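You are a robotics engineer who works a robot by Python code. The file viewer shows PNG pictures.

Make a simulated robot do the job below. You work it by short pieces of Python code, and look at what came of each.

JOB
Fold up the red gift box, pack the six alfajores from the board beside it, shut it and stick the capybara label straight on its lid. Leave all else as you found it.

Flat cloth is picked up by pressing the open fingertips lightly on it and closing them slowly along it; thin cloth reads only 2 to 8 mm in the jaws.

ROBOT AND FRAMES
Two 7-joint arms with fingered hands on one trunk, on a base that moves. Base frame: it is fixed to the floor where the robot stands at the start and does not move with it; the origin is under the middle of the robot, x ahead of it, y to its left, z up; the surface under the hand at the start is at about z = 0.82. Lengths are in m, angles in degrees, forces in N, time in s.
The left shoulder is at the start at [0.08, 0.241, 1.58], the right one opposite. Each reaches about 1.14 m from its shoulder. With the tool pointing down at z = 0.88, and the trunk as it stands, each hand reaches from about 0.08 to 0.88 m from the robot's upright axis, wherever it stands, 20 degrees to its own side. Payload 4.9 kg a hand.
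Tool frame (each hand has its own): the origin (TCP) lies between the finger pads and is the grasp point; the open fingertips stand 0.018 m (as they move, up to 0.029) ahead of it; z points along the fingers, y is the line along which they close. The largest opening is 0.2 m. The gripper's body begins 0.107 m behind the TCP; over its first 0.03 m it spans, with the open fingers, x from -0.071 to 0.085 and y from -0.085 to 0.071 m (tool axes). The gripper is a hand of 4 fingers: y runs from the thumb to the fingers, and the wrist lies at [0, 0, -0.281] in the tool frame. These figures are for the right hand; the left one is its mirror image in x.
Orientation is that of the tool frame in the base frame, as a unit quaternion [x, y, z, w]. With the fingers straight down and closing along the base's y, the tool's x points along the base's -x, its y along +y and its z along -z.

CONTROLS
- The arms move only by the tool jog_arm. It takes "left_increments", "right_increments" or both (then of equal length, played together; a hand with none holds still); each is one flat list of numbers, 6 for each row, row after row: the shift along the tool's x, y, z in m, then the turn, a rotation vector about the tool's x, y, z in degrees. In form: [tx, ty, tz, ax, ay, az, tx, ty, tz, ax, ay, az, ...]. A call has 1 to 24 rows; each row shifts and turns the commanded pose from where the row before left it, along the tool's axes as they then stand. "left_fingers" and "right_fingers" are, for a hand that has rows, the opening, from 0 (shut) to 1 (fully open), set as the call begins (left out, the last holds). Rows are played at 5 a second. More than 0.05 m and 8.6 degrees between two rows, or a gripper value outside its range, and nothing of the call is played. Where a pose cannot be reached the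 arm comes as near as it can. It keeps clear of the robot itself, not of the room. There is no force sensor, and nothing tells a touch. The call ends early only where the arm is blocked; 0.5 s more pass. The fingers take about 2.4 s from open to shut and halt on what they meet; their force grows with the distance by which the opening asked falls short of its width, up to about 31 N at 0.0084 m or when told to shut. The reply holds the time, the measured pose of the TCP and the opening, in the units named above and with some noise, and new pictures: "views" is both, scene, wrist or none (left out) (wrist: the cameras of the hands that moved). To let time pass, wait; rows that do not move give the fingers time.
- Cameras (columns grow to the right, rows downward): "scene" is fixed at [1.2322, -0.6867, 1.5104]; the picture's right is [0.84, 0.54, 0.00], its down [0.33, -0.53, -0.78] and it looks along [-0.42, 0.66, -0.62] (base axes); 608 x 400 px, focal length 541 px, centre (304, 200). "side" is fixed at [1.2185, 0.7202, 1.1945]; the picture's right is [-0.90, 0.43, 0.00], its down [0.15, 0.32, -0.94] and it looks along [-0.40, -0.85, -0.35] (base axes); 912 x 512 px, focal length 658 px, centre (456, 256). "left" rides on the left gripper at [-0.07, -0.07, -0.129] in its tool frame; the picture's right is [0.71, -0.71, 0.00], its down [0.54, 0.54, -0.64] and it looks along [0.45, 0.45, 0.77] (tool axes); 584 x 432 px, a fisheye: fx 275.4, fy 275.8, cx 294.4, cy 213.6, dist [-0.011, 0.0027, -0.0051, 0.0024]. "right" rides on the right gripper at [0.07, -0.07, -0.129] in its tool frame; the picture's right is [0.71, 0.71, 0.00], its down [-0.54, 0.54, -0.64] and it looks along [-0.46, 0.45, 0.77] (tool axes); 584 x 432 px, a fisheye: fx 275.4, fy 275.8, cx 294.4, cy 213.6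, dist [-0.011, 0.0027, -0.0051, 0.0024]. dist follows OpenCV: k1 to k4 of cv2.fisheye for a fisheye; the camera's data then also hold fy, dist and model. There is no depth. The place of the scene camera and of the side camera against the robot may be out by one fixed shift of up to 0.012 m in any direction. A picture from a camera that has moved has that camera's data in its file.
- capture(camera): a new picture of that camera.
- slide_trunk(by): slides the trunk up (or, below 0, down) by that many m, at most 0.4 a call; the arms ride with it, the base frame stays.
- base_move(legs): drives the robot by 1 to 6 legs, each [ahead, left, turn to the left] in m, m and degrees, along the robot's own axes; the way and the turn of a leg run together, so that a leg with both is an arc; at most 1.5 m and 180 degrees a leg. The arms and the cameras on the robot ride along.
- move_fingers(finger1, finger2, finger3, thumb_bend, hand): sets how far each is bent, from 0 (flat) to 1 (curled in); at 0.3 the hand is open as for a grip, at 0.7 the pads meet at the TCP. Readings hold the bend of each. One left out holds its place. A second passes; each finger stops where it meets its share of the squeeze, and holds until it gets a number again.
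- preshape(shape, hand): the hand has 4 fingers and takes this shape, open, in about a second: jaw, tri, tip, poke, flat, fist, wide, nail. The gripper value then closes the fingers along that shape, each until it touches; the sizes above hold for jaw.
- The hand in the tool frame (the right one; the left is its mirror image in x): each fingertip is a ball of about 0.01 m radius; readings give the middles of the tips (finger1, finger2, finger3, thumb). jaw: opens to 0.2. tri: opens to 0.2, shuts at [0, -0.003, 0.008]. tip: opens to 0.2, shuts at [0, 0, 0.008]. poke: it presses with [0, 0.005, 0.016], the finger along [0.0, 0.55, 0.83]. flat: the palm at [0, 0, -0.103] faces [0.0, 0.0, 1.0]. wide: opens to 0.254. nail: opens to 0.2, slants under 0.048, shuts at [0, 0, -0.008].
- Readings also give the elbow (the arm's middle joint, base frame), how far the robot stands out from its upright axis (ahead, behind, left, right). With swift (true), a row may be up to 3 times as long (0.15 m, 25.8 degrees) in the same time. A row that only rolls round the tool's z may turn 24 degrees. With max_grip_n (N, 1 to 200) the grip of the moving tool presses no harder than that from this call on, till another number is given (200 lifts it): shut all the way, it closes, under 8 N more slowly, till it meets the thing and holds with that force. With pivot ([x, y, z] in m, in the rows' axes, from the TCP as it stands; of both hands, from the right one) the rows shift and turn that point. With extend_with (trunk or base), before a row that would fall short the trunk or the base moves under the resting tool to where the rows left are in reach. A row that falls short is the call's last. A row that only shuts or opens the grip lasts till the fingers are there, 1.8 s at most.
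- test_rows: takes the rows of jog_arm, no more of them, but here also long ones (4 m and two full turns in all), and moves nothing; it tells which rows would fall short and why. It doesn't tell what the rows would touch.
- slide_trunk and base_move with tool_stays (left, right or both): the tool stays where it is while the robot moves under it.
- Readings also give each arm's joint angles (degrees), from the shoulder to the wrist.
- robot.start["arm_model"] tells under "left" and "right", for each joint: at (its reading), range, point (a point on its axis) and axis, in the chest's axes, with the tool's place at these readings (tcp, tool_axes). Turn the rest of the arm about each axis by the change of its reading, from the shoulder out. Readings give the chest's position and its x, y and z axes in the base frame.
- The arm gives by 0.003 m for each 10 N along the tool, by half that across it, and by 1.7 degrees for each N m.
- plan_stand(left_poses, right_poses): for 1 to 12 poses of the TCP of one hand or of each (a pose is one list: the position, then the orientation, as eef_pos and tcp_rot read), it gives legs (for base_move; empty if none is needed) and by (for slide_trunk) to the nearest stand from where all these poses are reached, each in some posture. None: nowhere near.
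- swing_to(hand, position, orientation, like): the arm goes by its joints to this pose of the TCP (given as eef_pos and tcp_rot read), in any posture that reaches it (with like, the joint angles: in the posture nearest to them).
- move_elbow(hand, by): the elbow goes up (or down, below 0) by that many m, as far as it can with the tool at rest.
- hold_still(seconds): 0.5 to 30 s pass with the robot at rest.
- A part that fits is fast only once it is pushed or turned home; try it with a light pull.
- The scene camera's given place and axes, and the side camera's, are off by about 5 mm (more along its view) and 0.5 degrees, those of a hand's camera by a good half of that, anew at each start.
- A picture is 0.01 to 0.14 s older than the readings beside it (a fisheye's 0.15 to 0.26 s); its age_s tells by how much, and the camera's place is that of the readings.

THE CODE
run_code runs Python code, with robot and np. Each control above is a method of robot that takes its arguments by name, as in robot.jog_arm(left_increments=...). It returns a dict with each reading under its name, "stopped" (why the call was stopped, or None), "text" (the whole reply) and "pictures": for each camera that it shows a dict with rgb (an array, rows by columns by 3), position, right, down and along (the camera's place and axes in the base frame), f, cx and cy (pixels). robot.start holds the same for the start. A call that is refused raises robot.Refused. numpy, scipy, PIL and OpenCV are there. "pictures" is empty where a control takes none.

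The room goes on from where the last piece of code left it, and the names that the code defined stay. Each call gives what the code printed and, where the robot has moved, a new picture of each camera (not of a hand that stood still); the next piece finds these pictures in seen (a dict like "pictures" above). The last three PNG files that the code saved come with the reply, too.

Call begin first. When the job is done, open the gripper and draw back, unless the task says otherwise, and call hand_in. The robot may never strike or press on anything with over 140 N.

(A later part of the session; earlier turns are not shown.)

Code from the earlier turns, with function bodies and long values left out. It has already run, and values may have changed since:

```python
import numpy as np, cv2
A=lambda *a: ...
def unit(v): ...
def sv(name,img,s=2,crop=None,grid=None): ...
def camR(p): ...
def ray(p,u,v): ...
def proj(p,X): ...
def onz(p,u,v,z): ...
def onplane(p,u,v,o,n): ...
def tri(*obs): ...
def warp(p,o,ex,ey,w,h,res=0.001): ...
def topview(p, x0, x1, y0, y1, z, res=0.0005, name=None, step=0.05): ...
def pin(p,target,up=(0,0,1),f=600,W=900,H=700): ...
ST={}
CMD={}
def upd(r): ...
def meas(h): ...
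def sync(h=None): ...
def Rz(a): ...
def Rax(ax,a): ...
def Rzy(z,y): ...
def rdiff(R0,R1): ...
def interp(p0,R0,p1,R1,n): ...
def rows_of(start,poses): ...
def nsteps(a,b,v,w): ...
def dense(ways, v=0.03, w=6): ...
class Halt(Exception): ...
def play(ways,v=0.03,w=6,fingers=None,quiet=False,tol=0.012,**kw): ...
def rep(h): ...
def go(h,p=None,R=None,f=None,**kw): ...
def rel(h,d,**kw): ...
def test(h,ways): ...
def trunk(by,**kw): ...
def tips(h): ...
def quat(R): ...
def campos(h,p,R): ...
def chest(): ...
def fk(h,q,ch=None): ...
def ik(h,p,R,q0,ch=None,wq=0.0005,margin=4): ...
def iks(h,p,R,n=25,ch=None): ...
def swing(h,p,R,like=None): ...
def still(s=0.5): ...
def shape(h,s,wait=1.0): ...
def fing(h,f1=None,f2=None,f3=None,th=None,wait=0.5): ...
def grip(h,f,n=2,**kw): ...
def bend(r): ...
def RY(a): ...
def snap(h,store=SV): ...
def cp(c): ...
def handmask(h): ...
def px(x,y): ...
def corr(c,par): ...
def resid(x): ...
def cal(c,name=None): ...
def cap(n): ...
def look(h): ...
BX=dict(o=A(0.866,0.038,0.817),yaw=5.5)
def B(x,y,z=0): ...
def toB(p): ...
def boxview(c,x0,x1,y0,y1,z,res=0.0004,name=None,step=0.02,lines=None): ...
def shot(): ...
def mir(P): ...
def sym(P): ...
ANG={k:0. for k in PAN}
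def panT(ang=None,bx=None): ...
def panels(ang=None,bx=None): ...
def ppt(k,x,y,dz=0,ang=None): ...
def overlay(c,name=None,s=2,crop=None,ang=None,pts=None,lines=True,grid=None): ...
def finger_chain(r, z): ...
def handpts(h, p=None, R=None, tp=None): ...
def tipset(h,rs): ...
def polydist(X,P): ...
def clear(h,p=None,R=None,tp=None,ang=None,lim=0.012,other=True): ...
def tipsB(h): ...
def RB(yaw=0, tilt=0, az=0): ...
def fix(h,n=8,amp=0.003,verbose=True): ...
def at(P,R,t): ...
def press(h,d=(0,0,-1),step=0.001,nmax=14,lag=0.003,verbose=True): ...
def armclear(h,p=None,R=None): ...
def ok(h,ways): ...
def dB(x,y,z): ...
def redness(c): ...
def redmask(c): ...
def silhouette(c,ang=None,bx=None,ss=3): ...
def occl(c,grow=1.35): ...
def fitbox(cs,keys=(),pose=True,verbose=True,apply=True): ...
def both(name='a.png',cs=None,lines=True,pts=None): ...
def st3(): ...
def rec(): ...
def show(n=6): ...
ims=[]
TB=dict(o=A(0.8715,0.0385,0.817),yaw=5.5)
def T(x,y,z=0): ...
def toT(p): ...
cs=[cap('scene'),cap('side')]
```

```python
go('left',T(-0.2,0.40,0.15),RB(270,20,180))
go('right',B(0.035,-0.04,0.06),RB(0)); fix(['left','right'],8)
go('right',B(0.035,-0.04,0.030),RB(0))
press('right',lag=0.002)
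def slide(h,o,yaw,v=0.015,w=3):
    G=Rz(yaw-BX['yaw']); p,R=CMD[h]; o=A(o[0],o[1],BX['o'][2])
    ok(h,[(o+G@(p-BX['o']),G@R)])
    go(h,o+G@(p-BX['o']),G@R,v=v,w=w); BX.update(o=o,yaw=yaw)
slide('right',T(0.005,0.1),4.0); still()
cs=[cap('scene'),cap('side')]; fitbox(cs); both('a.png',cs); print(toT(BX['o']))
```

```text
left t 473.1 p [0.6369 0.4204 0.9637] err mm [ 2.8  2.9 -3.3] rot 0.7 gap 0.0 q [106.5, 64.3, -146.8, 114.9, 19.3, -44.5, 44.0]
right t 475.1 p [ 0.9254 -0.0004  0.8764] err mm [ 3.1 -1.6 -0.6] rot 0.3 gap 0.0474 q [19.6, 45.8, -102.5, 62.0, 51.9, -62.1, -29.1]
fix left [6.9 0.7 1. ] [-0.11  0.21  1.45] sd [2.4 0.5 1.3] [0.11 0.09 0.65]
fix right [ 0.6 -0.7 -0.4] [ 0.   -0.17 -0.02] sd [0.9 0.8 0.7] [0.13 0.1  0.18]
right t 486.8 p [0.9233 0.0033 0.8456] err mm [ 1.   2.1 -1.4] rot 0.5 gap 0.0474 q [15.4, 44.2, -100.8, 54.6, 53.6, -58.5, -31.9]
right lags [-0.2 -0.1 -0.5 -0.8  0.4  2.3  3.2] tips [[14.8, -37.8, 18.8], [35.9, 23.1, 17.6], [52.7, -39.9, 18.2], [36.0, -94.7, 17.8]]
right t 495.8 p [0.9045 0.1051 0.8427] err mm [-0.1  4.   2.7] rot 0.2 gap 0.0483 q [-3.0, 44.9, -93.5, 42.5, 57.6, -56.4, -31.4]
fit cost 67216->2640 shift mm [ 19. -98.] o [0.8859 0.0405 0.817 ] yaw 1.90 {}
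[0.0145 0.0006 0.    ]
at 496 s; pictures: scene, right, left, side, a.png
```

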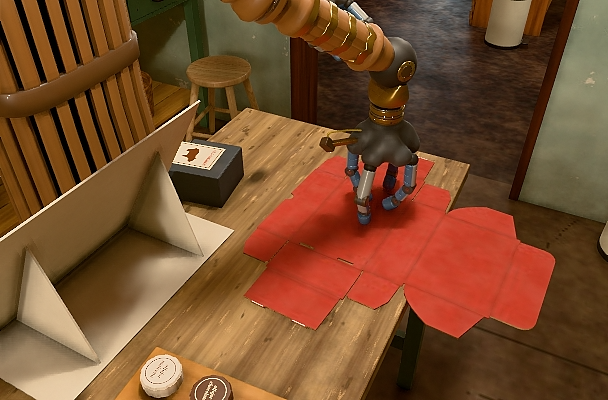

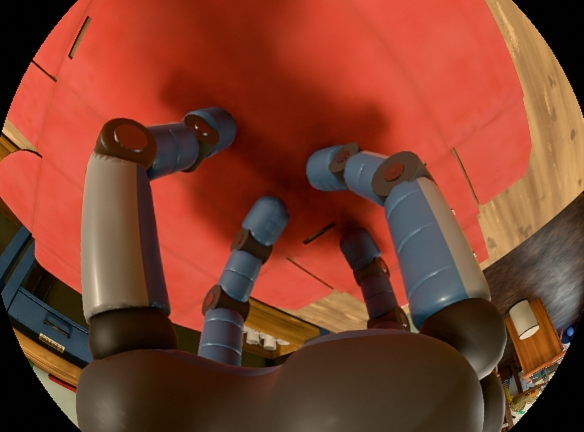

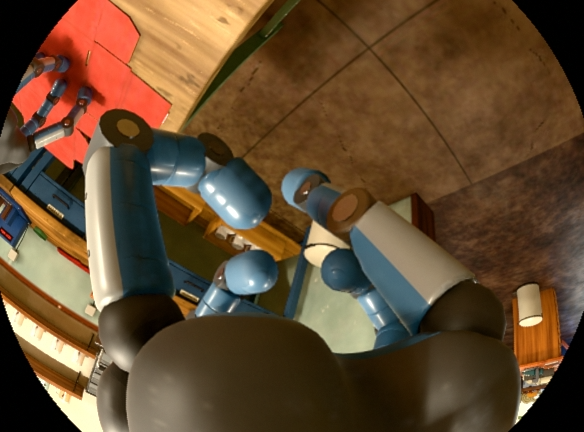

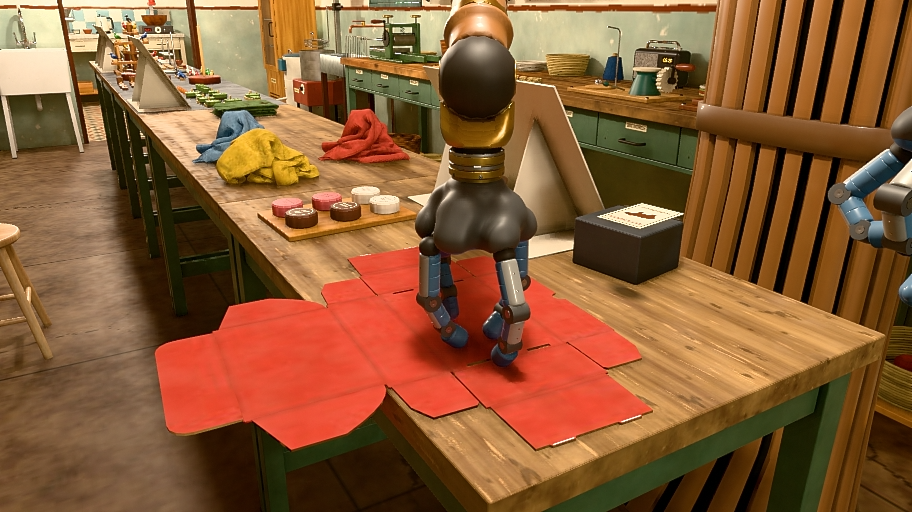

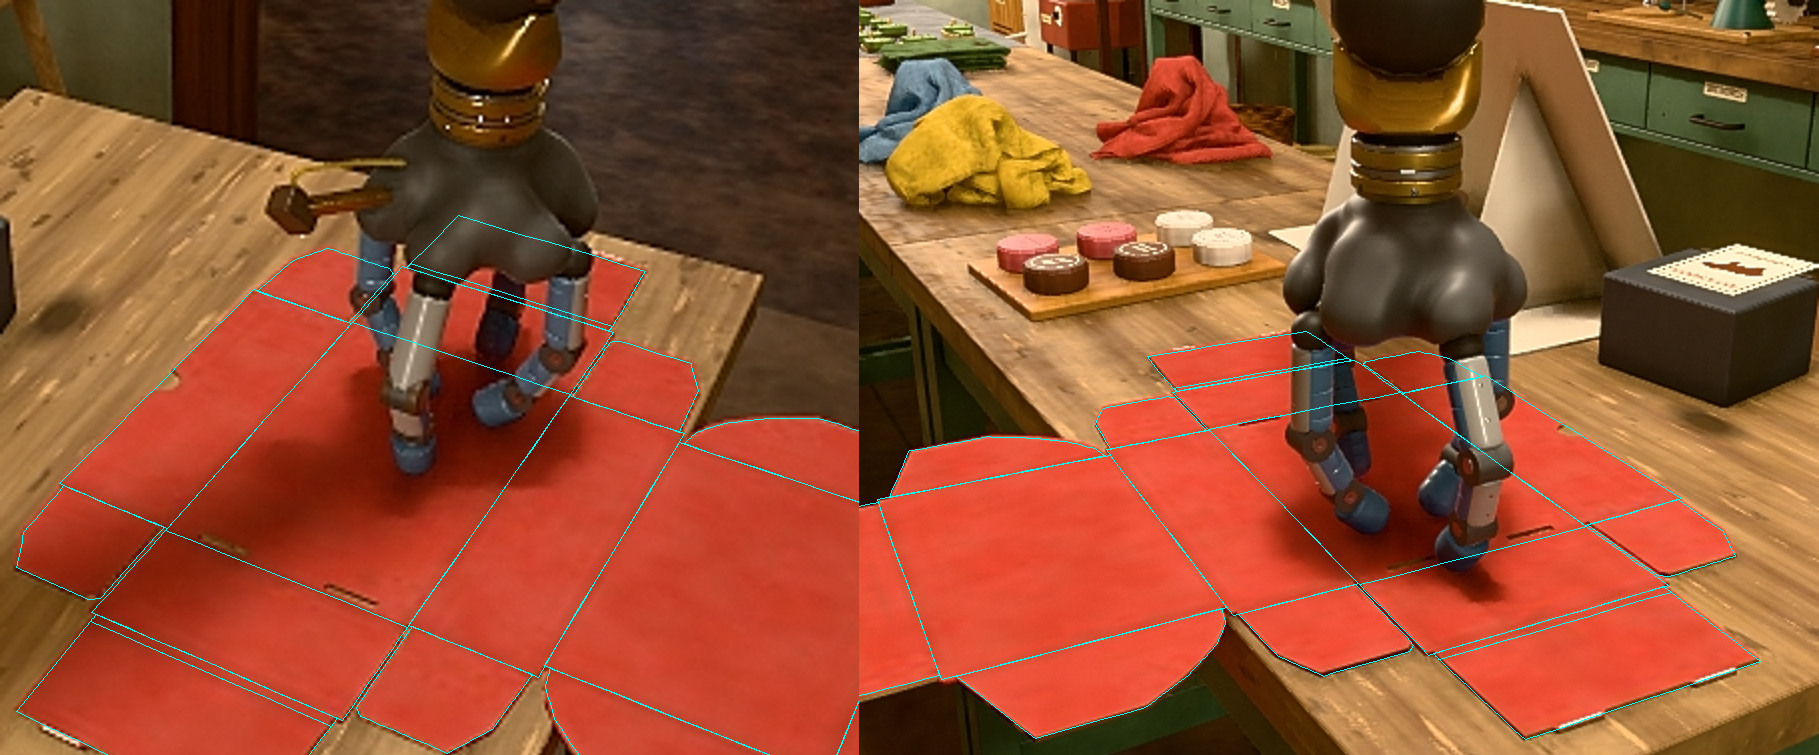

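```python
rel('right',[0,0,0.02],v=0.01); go('right',B(0.08,-0.1,0.16),RB(0))
RL=RB(225,25,135); tP=A(ST['left_fingertips'])[3]
sync('left'); go('left',at(B(-0.17,0.22,0.14),RL,tP),RL,tol=0.02); print(armclear('left'))
trunk(-0.05)
grip('right',0.06,10); still()
RH=RB(0,35,215); tR=A(ST['right_fingertips']); low=(tR@RH.T)[:,2].argsort()[:2]; tH=tR[low].mean(0); print(low,(tR@RH.T))
for z in (0.06,-0.01):
    pH=at(B(0.24,-0.06,z),RH,tH); print(armclear('right',pH,RH),clear('right',pH,RH))
for P in [(-0.17,0.095,0.02),(-0.125,0.085,0.014)]:
    pL=at(B(*P),RL,tP); print(armclear('left',pL,RL),clear('left',pL,RL,ang={'F':28},other=False))
```

```text
right t 497.1 p [0.9041 0.1027 0.8614] err mm [-0.5  1.6  1.4] rot 0.2 gap 0.0478 q [0.7, 46.1, -96.4, 48.6, 56.9, -58.4, -28.3]
right t 499.1 p [ 0.9694 -0.0537  0.9776] err mm [0.2 3.1 0.6] rot 0.1 gap 0.0477 q [30.1, 53.5, -103.3, 75.6, 55.7, -70.7, -30.2]
left t 501.1 p [0.7053 0.2549 0.9627] err mm [-1.2 -2.3 -1.5] rot 0.7 gap 0.0 q [84.4, 62.5, -146.0, 113.0, 26.1, -35.8, 15.9]
{'q': [84.0, 62.0, -146.0, 113.0, 26.0, -36.0, 16.0], 'e': 0, 'card': 0.402, 'elbow': [0.39, 0.6, 1.45]}
trunk [-0.658, 0.182] None
[0 3] [[-0.0089  0.0032 -0.0133]
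 [ 0.0014  0.0181 -0.0015]
 [ 0.0172  0.0025  0.0011]
 [ 0.0063 -0.0115 -0.0123]]
{'q': [26.0, 48.0, -98.0, 55.0, 44.0, -28.0, -36.0], 'e': np.float64(0.0), 'card': 0.16, 'elbow': [0.73, -0.34, 1.34]} {}
{'q': [12.0, 45.0, -96.0, 32.0, 66.0, -16.0, -55.0], 'e': np.float64(0.0), 'card': 0.138, 'elbow': [0.73, -0.26, 1.32]} {'lid': (-10.5, 25), 'DR': (-1.3, 46), 'table': (-20.9, 12)}
{'q': [80.0, 45.0, -145.0, 103.0, 18.0, -42.0, 19.0], 'e': np.float64(0.0), 'card': 0.261, 'elbow': [0.41, 0.51, 1.3]} {'FL': (11.8, 35), 'table': (9.5, 51)}
{'q': [73.0, 44.0, -139.0, 98.0, 22.0, -41.0, 18.0], 'e': np.float64(0.0), 'card': 0.25, 'elbow': [0.45, 0.49, 1.3]} {'F': (-4.0, 47), 'FL': (1.4, 47), 'table': (3.5, 51)}
at 505 s; pictures: scene, right, left, side
```

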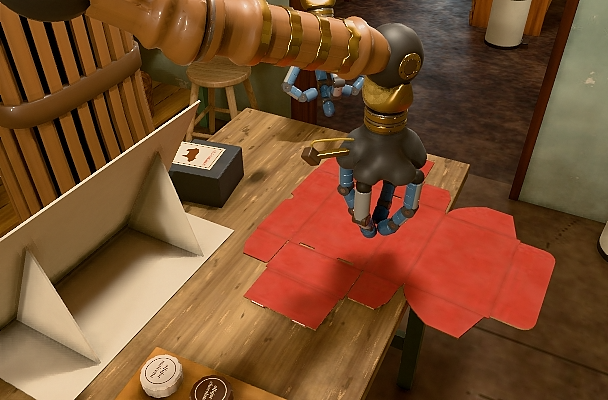

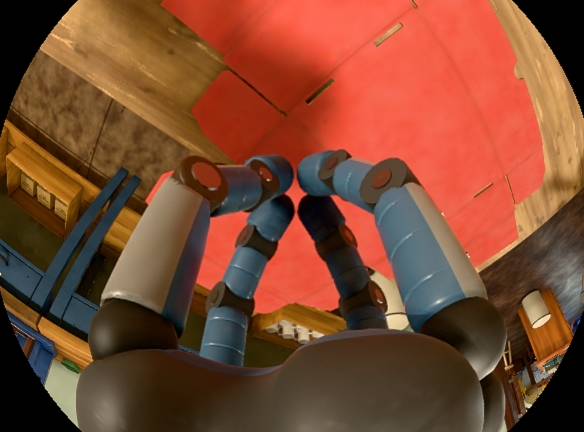

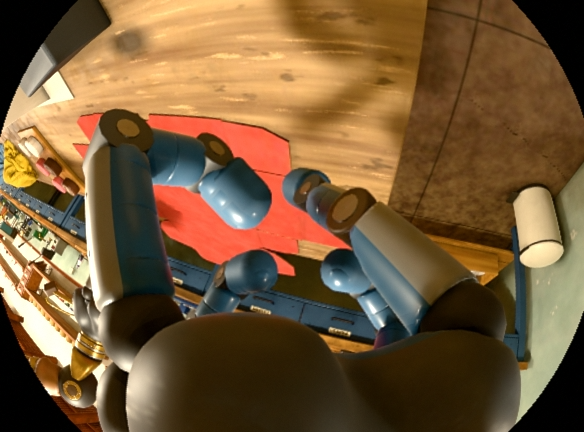

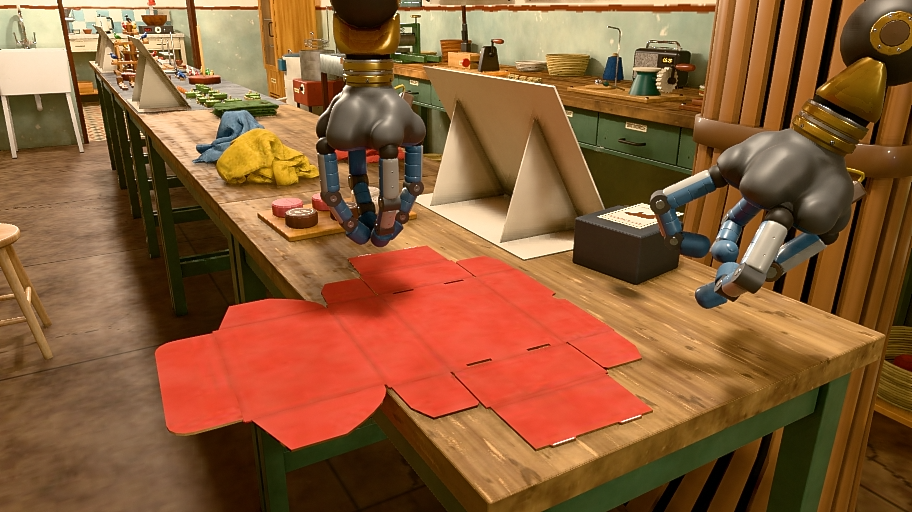

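```python
upd(robot.move_elbow(hand='left',by=-0.07)); sync('left'); print(armclear('left'))
go('left',at(B(-0.185,0.11,0.06),RL,tP),RL)
go('right',at(B(0.24,-0.05,0.06),RH,tH),RH)
fix(['left','right'],10)
go('left',at(B(-0.185,0.11,0.017),RL,tP),RL,v=0.015); print(clear('left'))
ims=[]
for z in (0.018,0.012,0.006):
    go('right',at(B(0.24,-0.05,z),RH,tH),RH,v=0.01 if z>0.015 else 0.003); still()
    ims.append(cap('side')['rgb'][200:480,140:760])
sv('a.png',np.vstack(ims),1.4)
```

```text
{'q': [101.0, 52.0, -142.0, 113.0, 35.0, -46.0, -10.0], 'e': 0, 'card': 0.391, 'elbow': [0.29, 0.54, 1.34]}
left t 507.8 p [0.6963 0.1457 0.885 ] err mm [ 1.1 -1.1  0.8] rot 0.1 gap 0.0 q [85.7, 48.4, -147.0, 111.3, 18.1, -45.6, 16.9]
right t 509.5 p [1.1306 0.0038 0.8888] err mm [ 1.9  1.1 -1. ] rot 0.6 gap 0.012 q [25.1, 46.7, -95.9, 55.6, 42.4, -29.5, -36.2]
fix left [3.7 0.1 1.1] [-0.26  0.41  0.44] sd [2.  1.4 0.9] [0.1  0.26 0.42]
fix right [-1.  -0.1 -0.8] [0.01 0.2  0.12] sd [0.7 0.6 0.8] [0.12 0.18 0.14]
STOP None
time: 524.5
left_eef_pos: [0.6969, 0.1491, 0.8706]
left_tcp_rot: [0.895, 0.393, 0.084, 0.194]
left_finger_gap: 0.0
left_shape: poke
left_bend: [0.75, 0.75, 0.75, 0.81]
left_fingertips: [[-0.0336, 0.0003, -0.0392], [-0.0002, 0.0342, -0.0397], [0.0344, -0.0006, -0.0383], [-0.0003, -0.0001, 0.0079]]
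left_joint angles: [88.4, 46.3, -147.2, 108.9, 18.8, -45.4, 13.3]
left_elbow: [0.3668, 0.5145, 1.3075]
left hand out of reach, approached as far as the arm can: row 2 (row 2: joint 3 at its end (1 is at the shoulder); short by 0.014 m and 0.0 degrees)
right_eef_pos: [1.1278, 0.0025, 0.8913]
right_tcp_
left t 524.5 p [0.6969 0.1491 0.8706] err mm [ 1.7  2.3 29.4] rot 0.8 gap 0.0 q [88.4, 46.3, -147.2, 108.9, 18.8, -45.4, 13.3]
Traceback (most recent call last):
  File "code40", line 6, in <module>
    go('left',at(B(-0.185,0.11,0.017),RL,tP),RL,v=0.015); print(clear('left'))
    ~~^^^^^^^^^^^^^^^^^^^^^^^^^^^^^^^^^^^^^^^^^^^^^^^^^^
Halt
at 525 s; pictures: scene, right, left, side
```

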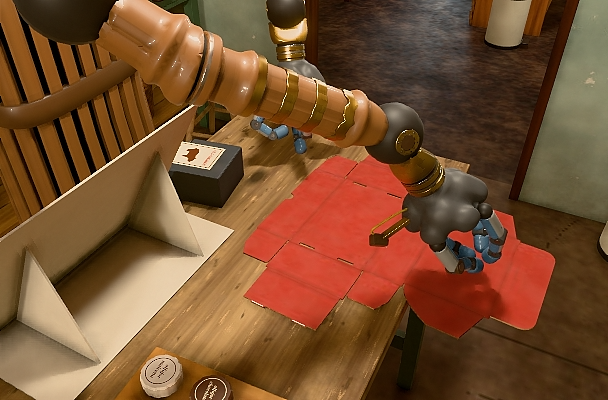

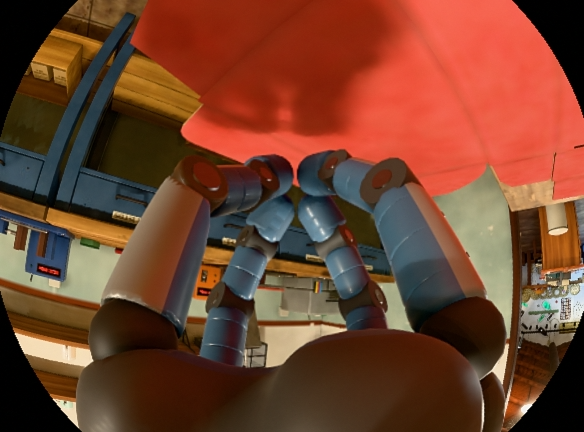

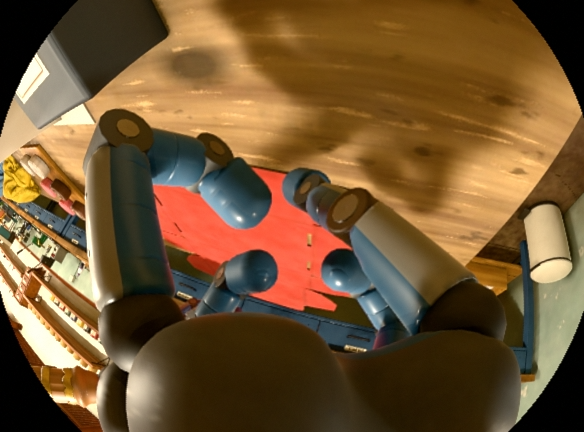

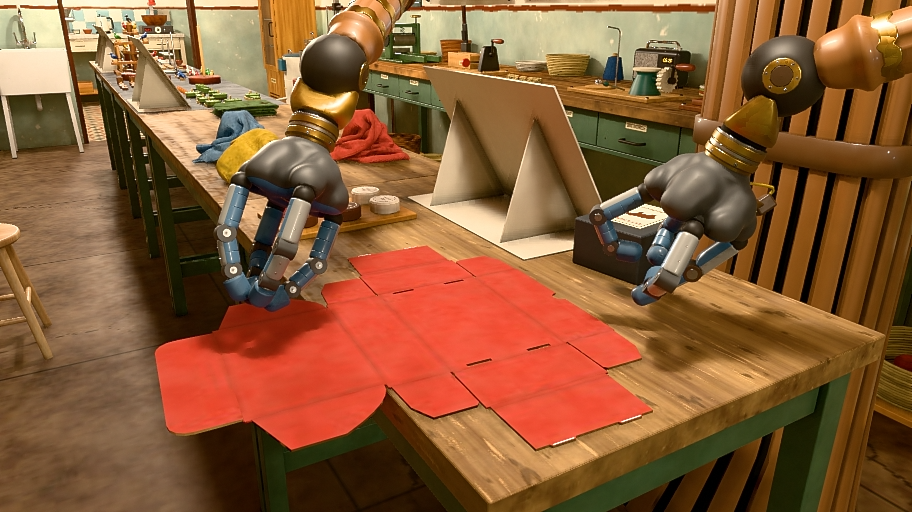

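```python
sync('left'); rel('left',[0.02,0.02,0.06],tol=0.03); sync('left')
pL=at(B(-0.185,0.11,0.017),RL,tP)
for q in sorted(iks('left',pL,RL,60),key=lambda q:q[2]):
    if q[5]<0: print(q.round(0),fk('left',q)[2][3].round(2))
```

```text
left t 525.6 p [0.7174 0.1703 0.9284] err mm [ 0.5  1.2 -2.2] rot 0.0 gap 0.0 q [86.9, 51.3, -142.4, 116.2, 24.2, -49.7, 12.7]
[ 32. -28. -18. 104.  16. -67. -71.] [0.24 0.1  1.23]
[ 27. -27. -15. 104.  16. -67. -68.] [0.23 0.11 1.22]
[ 16. -26. -10. 104.  18. -65. -63.] [0.22 0.15 1.22]
[  2. -25.  -2. 104.  20. -63. -55.] [0.21 0.19 1.22]
[ -8. -25.   3. 104.  21. -61. -50.] [0.21 0.22 1.22]
[-10. -25.   4. 104.  21. -61. -49.] [0.21 0.23 1.22]
[-19. -26.   9. 104.  22. -59. -45.] [0.21 0.26 1.22]
[-32. -27.  15. 104.  22. -57. -38.] [0.22 0.3  1.22]
[-49. -30.  23. 104.  23. -53. -28.] [0.24 0.36 1.23]
[-50. -30.  23. 104.  23. -53. -27.] [0.24 0.36 1.23]
[-51. -30.  24. 104.  23. -53. -26.] [0.24 0.36 1.23]
[-103.  -49.   32.  104.   14.  -39.   27.] [0.43 0.53 1.32]
[-103.  -49.   32.  104.   14.  -39.   27.] [0.43 0.53 1.32]
[-87. -42.  32. 104.  20. -43.   6.] [0.35 0.49 1.28]
at 526 s; pictures: scene, left, side
```

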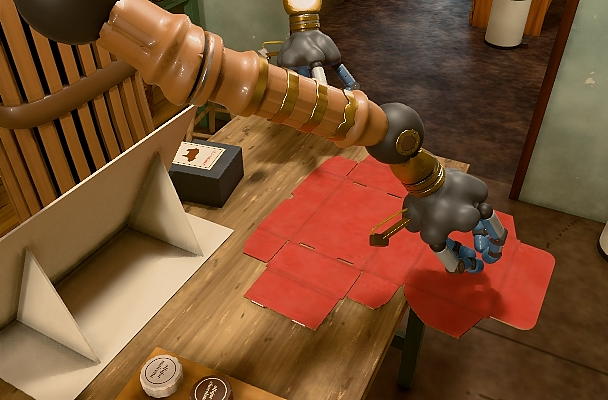

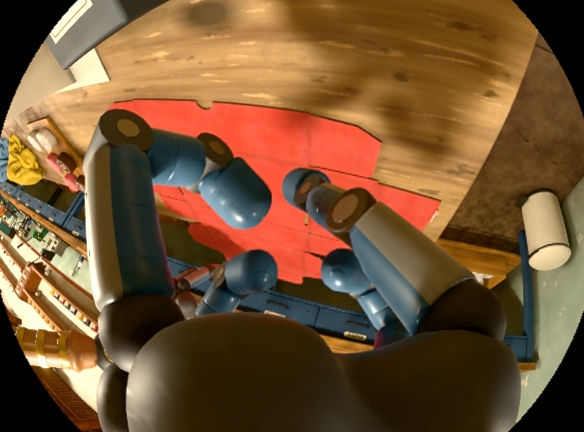

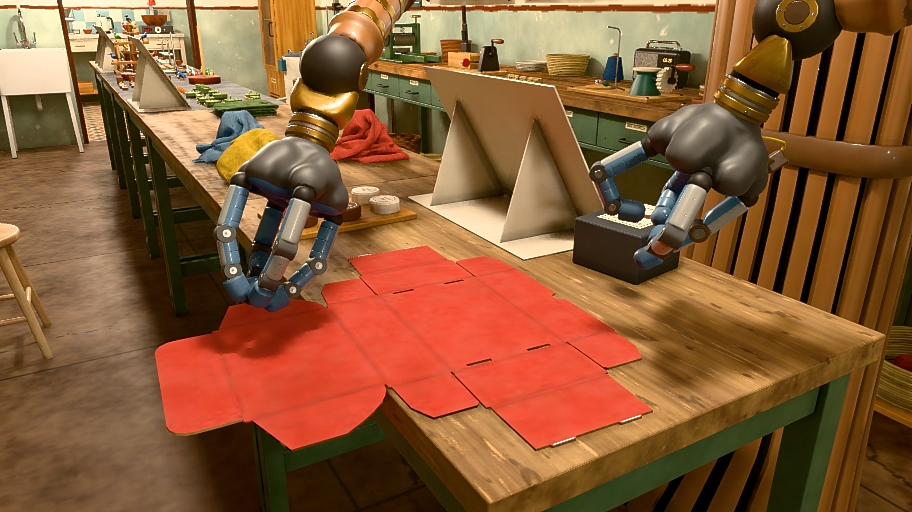

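```python
go('left',[0.78,0.42,1.15],RL,tol=0.02)
q,e=ik('left',[0.78,0.42,1.15],RL,[-15,-15,15,110,20,-70,-45]); print(q,e)
swing('left',[0.78,0.42,1.15],RL,like=q)
ok('left',[(at(B(-0.185,0.11,0.06),RL,tP),RL),(pL,RL)])
go('left',at(B(-0.185,0.13,0.08),RL,tP),RL); fix('left',10); print(armclear('left'))
go('left',pL,RL,v=0.015); print(clear('left'))
ims=[]
for z in (0.018,0.012,0.006):
    go('right',at(B(0.24,-0.05,z),RH,tH),RH,v=0.01 if z>0.015 else 0.003); still()
    ims.append(cap('side')['rgb'][200:480,140:760])
sv('a.png',np.vstack(ims),1.4)
```

```text
left t 529.1 p [0.7801 0.4189 1.1469] err mm [ 0.1 -1.1 -3.1] rot 0.6 gap 0.0 q [88.3, 89.6, -124.6, 121.7, 77.4, -36.6, -15.5]
[-72.3089 -37.6952  84.2804 121.3286  57.0587 -91.9761 -38.7931] 3.1443286150173183e-06
Traceback (most recent call last):
  File "code42", line 4, in <module>
    swing('left',[0.78,0.42,1.15],RL,like=q)
    ~~~~~^^^^^^^^^^^^^^^^^^^^^^^^^^^^^^^^^^^
Refused: it found no way there; nothing moved
at 529 s; pictures: scene, left, side
```

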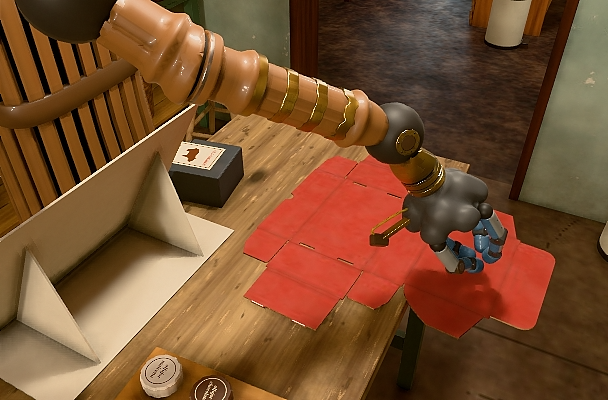

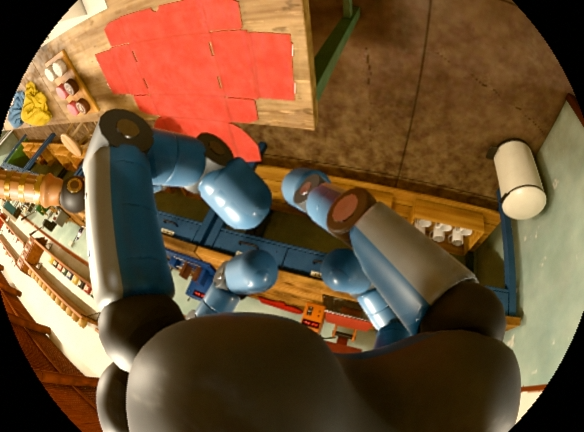

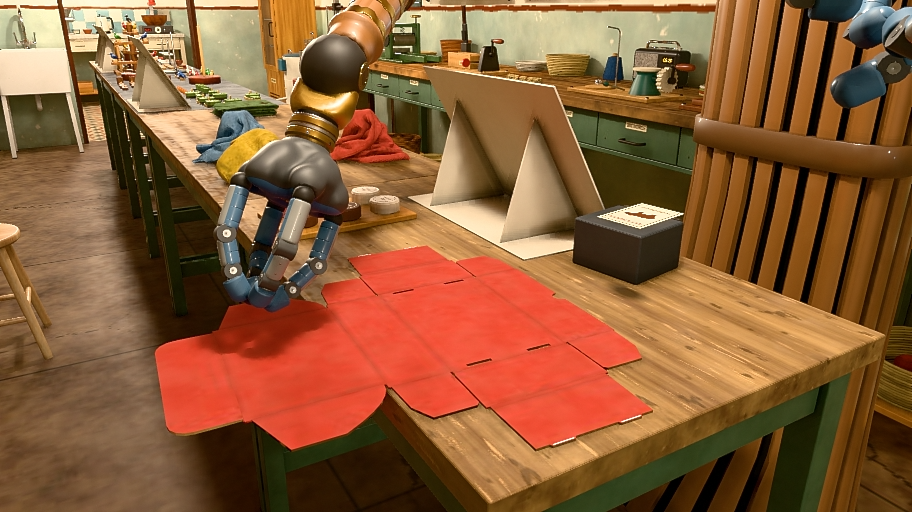

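```python
go('left',[1.02,0.42,1.15],RL,tol=0.02)
q,e=ik('left',[1.02,0.42,1.15],RL,[20,30,0,70,20,-70,-45],wq=0.002); print(q,e)
for q in sorted(iks('left',[1.02,0.42,1.15],RL,30),key=lambda q:abs(q[2])):
    if q[5]<0: print(q.round(0)); break
swing('left',[1.02,0.42,1.15],RL,like=q)
ok('left',[([0.8,0.3,1.0],RL),(at(B(-0.185,0.11,0.06),RL,tP),RL),(pL,RL)])
go('left',[0.8,0.3,1.0],RL); print(armclear('left'))
go('left',at(B(-0.185,0.13,0.08),RL,tP),RL); print(armclear('left'))
```

```text
left t 531.1 p [1.0224 0.4163 1.1491] err mm [ 2.4 -3.7 -0.9] rot 0.8 gap 0.0 q [62.8, 82.7, -112.3, 88.8, 95.2, -44.6, -27.4]
[  24.3709   27.5884   -4.6229   88.1963   26.1779 -104.4421  -59.775 ] 1.0368435390416755e-05
[  21.   28.   -0.   88.   24. -105.  -61.]
None
left t 536.7 p [1.0206 0.4205 1.1498] err mm [0. 0. 0.] rot 0.0 gap 0.0 q [22.4, 27.0, -1.4, 89.5, 25.1, -105.4, -60.7]
elbow [0.5771, 0.3274, 1.2626]
left t 539.7 p [0.7974 0.3001 1.0027] err mm [-2.6  0.1  2.7] rot 0.3 gap 0.0 q [21.9, -9.1, -1.2, 114.1, 23.4, -95.2, -65.8]
{'q': [22.0, -9.0, -1.0, 114.0, 23.0, -95.0, -66.0], 'e': 0, 'card': 0.378, 'elbow': [0.34, 0.2, 1.19]}
left t 541.7 p [0.6928 0.1673 0.9065] err mm [-1.7  0.5  2.3] rot 0.4 gap 0.0 q [11.4, -27.8, -4.8, 114.6, 19.2, -73.5, -59.9]
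{'q': [11.0, -28.0, -5.0, 115.0, 19.0, -74.0, -60.0], 'e': 0, 'card': 0.306, 'elbow': [0.2, 0.16, 1.23]}
at 542 s; pictures: scene, left, side
```

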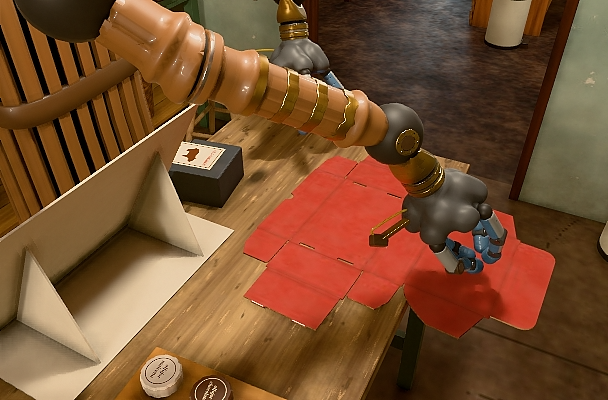

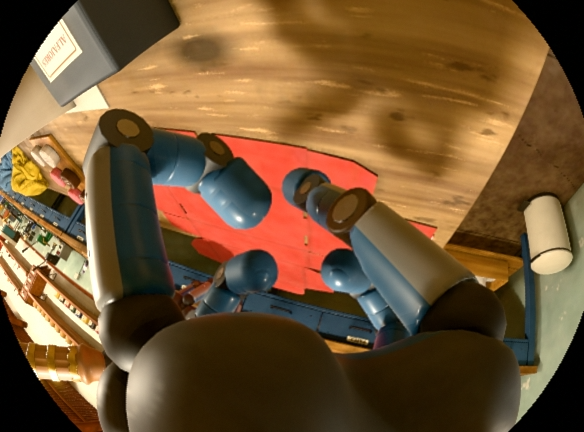

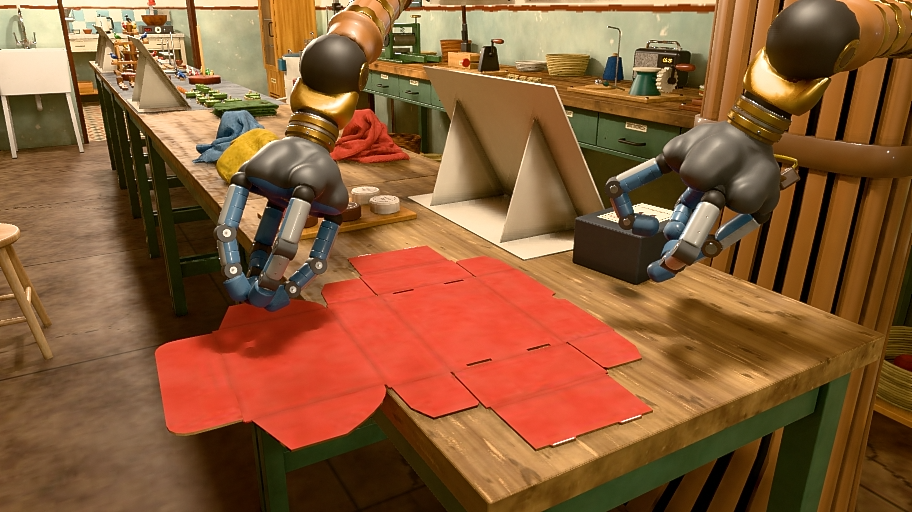

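```python
fix('left',10)
ok('left',[(pL,RL)])
go('left',pL,RL,v=0.015); print(clear('left'),ST['left_elbow'])
ims=[]
for z in (0.018,0.012,0.006):
    go('right',at(B(0.24,-0.05,z),RH,tH),RH,v=0.01 if z>0.015 else 0.003); still()
    ims.append(cap('side')['rgb'][200:480,140:760])
sv('a.png',np.vstack(ims),1.4)
```

```text
fix left [-2.4  0.7  0.4] [ 0.03  0.22 -0.24] sd [1.  1.1 0.7] [0.11 0.07 0.23]
left t 554.2 p [0.6948 0.1453 0.8399] err mm [-0.4 -1.5 -1.3] rot 0.3 gap 0.0 q [10.1, -26.2, -6.8, 104.1, 18.6, -63.6, -59.5]
{'table': (5.2, 51)} [0.2119, 0.1657, 1.2213]
right t 556.1 p [1.1304 0.0023 0.8488] err mm [ 1.7 -0.4  1. ] rot 0.3 gap 0.012 q [18.9, 46.3, -97.3, 44.7, 48.3, -21.8, -38.5]
right t 557.5 p [1.1298 0.0013 0.8411] err mm [ 1.1 -1.4 -0.7] rot 0.3 gap 0.012 q [17.8, 46.0, -97.2, 42.8, 49.9, -20.6, -39.8]
right t 559.0 p [1.1308 0.0016 0.8346] err mm [ 2.1 -1.1 -1.2] rot 0.4 gap 0.0123 q [16.0, 45.9, -97.1, 40.1, 52.6, -19.2, -41.7]
at 560 s; pictures: scene, right, left, side, a.png
```

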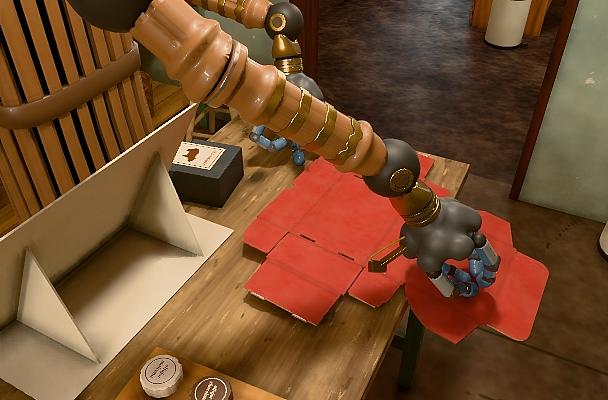

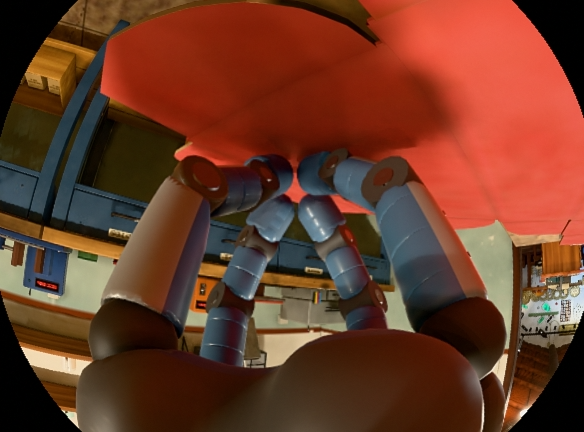

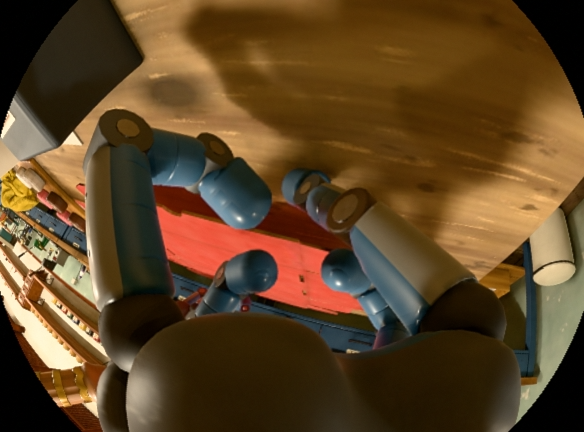

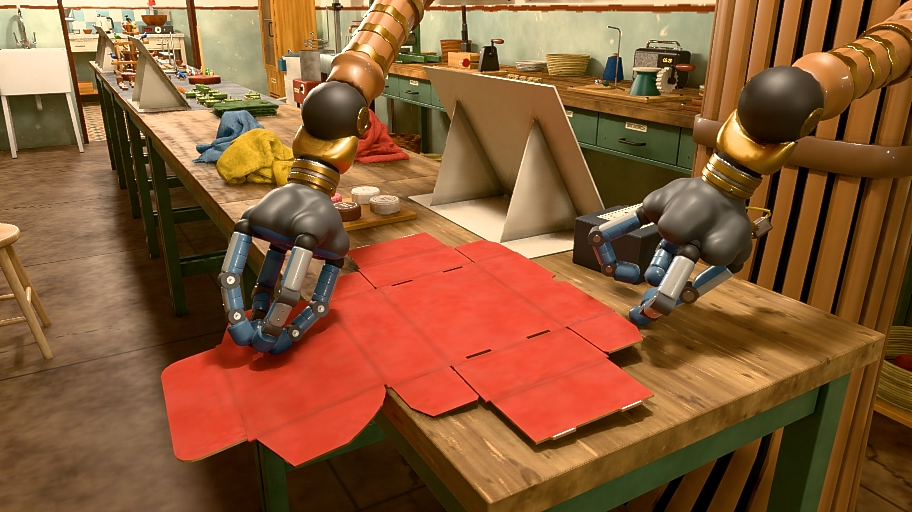

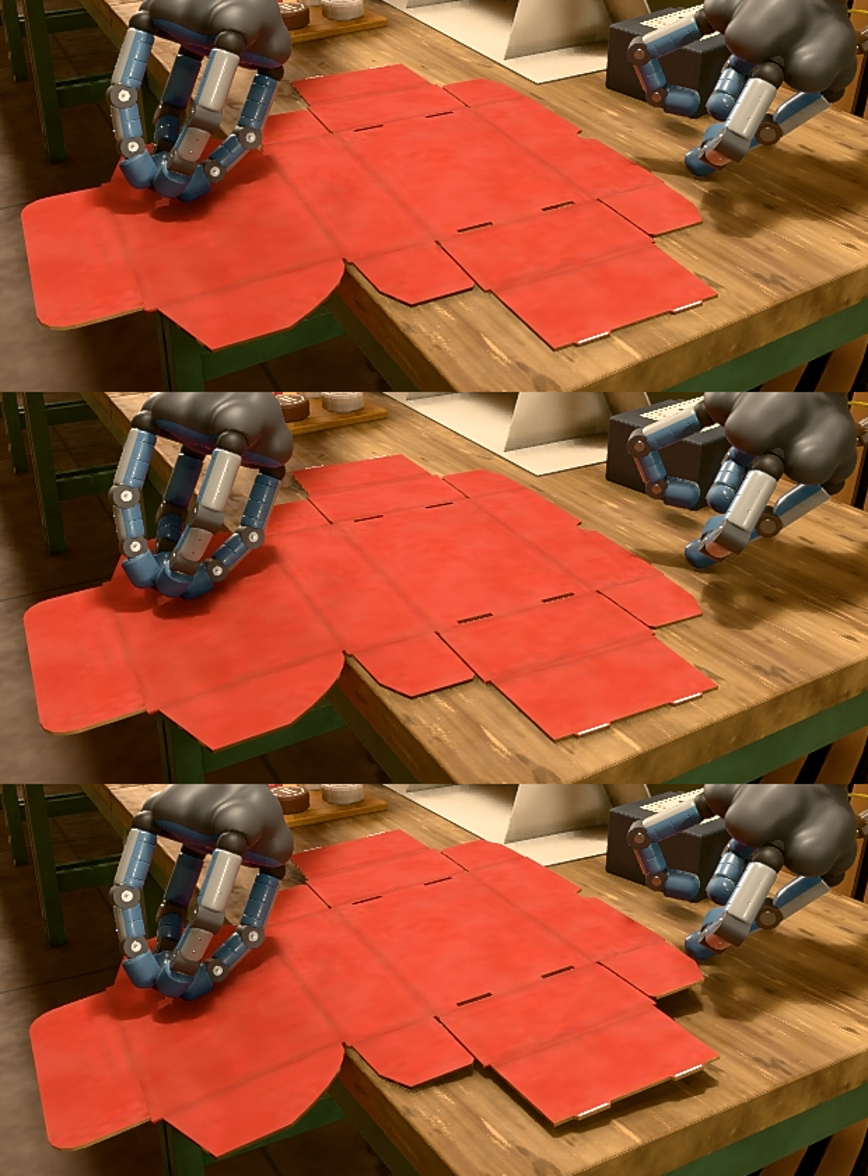

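```python
go('right',at(B(0.24,-0.05,0.003),RH,tH),RH,v=0.003); still()
c=cap('side'); cl=cap('left')
pts=[B(-0.128,0.182,z) for z in (0.0,0.01,0.02,0.03,0.04)]
overlay(c,'a.png',6,crop=(540,270,720,400),pts=pts,lines=False)
go('left',at(B(-0.160,0.095,0.0155),RL,tP),RL,v=0.008); still()
overlay(cap('left'),'b.png',3,crop=(100,80,480,340),lines=False,pts=[B(-0.147,y,z) for z in (0.0,0.01,0.02,0.03,0.04) for y in (0.0,0.05)])
```

```text
right t 560.3 p [1.1307 0.0039 0.8316] err mm [ 2.   1.2 -1.2] rot 0.3 gap 0.0124 q [15.3, 45.9, -97.0, 39.1, 53.7, -18.7, -42.6]
left t 562.1 p [0.723  0.1322 0.8392] err mm [ 2.3 -0.4 -0.5] rot 0.3 gap 0.0 q [9.9, -23.1, -9.3, 102.0, 17.0, -63.7, -56.3]
at 563 s; pictures: scene, left, side, a.png, b.png
```

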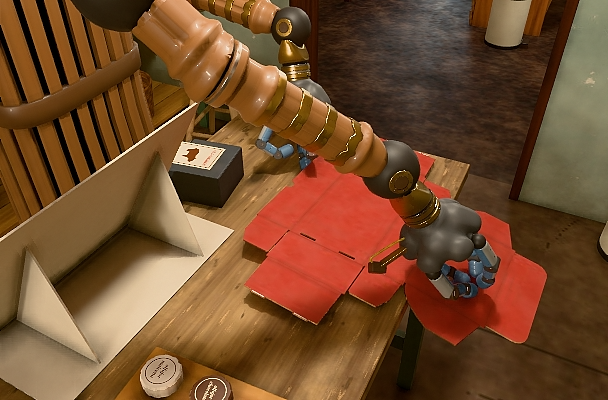

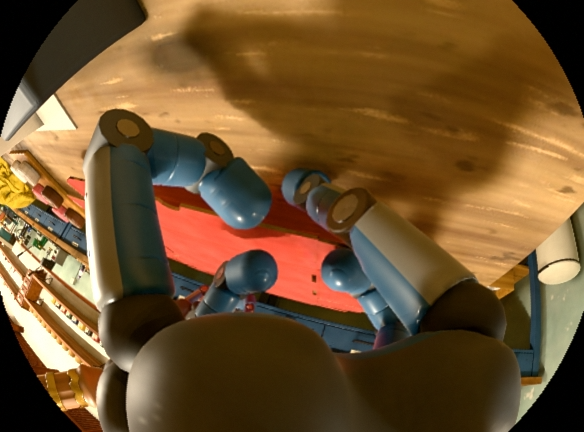

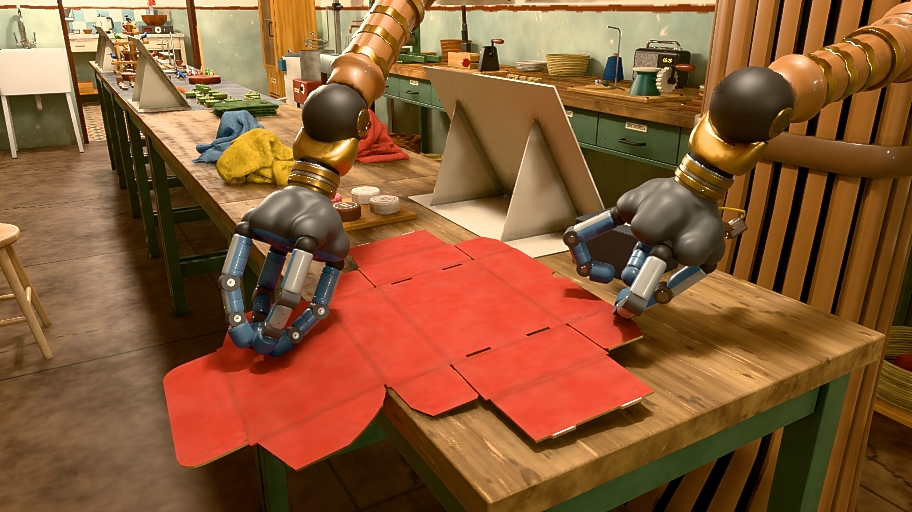

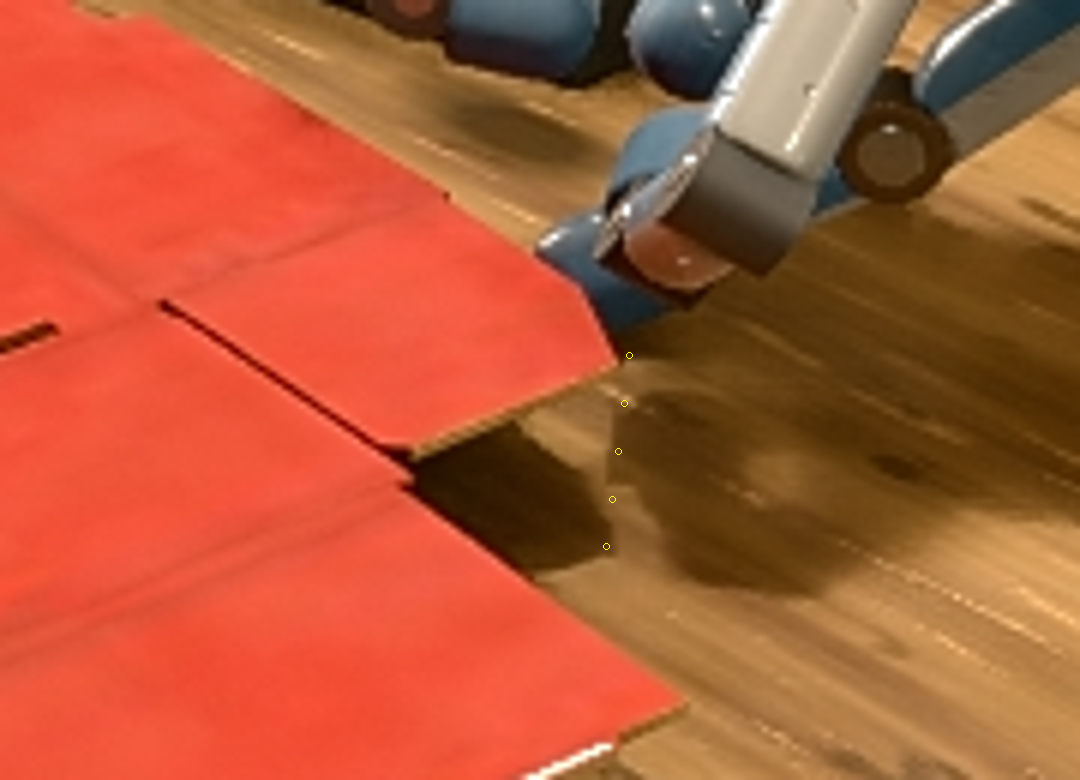

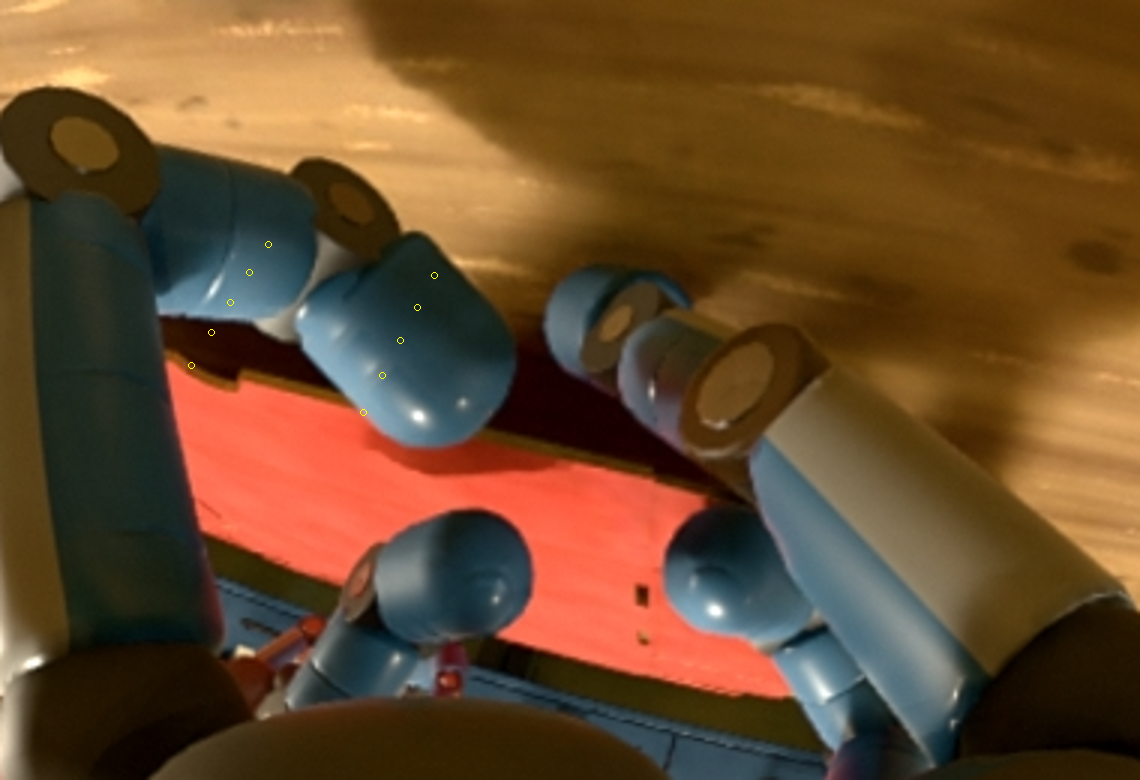

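```python
go('left',at(B(-0.130,0.085,0.0155),RL,tP),RL,v=0.006)
go('right',at(B(0.24,-0.05,0.035),RH,tH),RH,v=0.004)
go('right',B(0.12,-0.06,0.11),RB(0))
fing('right',f1=bend(0.018),f3=bend(0.018),f2=bend(0.06),th=bend(0.06),wait=1.0)
go('right',B(0.038,-0.04,0.065),RB(0),v=0.02); still()
print(clear('right'))
cs=both('a.png')
```

```text
left t 564.2 p [0.752  0.1256 0.8395] err mm [ 1.   2.  -0.2] rot 0.4 gap 0.0 q [9.7, -19.5, -11.0, 99.6, 16.2, -64.1, -53.7]
right t 566.2 p [1.1297 0.0014 0.8666] err mm [ 1.  -1.3  1.8] rot 0.5 gap 0.0119 q [22.0, 46.2, -96.7, 49.9, 44.0, -25.2, -36.1]
right t 568.4 p [ 1.0082 -0.0132  0.9286] err mm [0.4 2.3 1.6] rot 0.3 gap 0.0119 q [20.2, 55.7, -99.9, 64.8, 60.7, -68.1, -32.8]
right t 572.2 p [0.9268 0.004  0.8831] err mm [1.6 2.2 1.1] rot 0.4 gap 0.0479 q [22.9, 50.6, -105.3, 72.1, 53.6, -66.9, -23.8]
{}
at 573 s; pictures: scene, right, left, side, a.png
```

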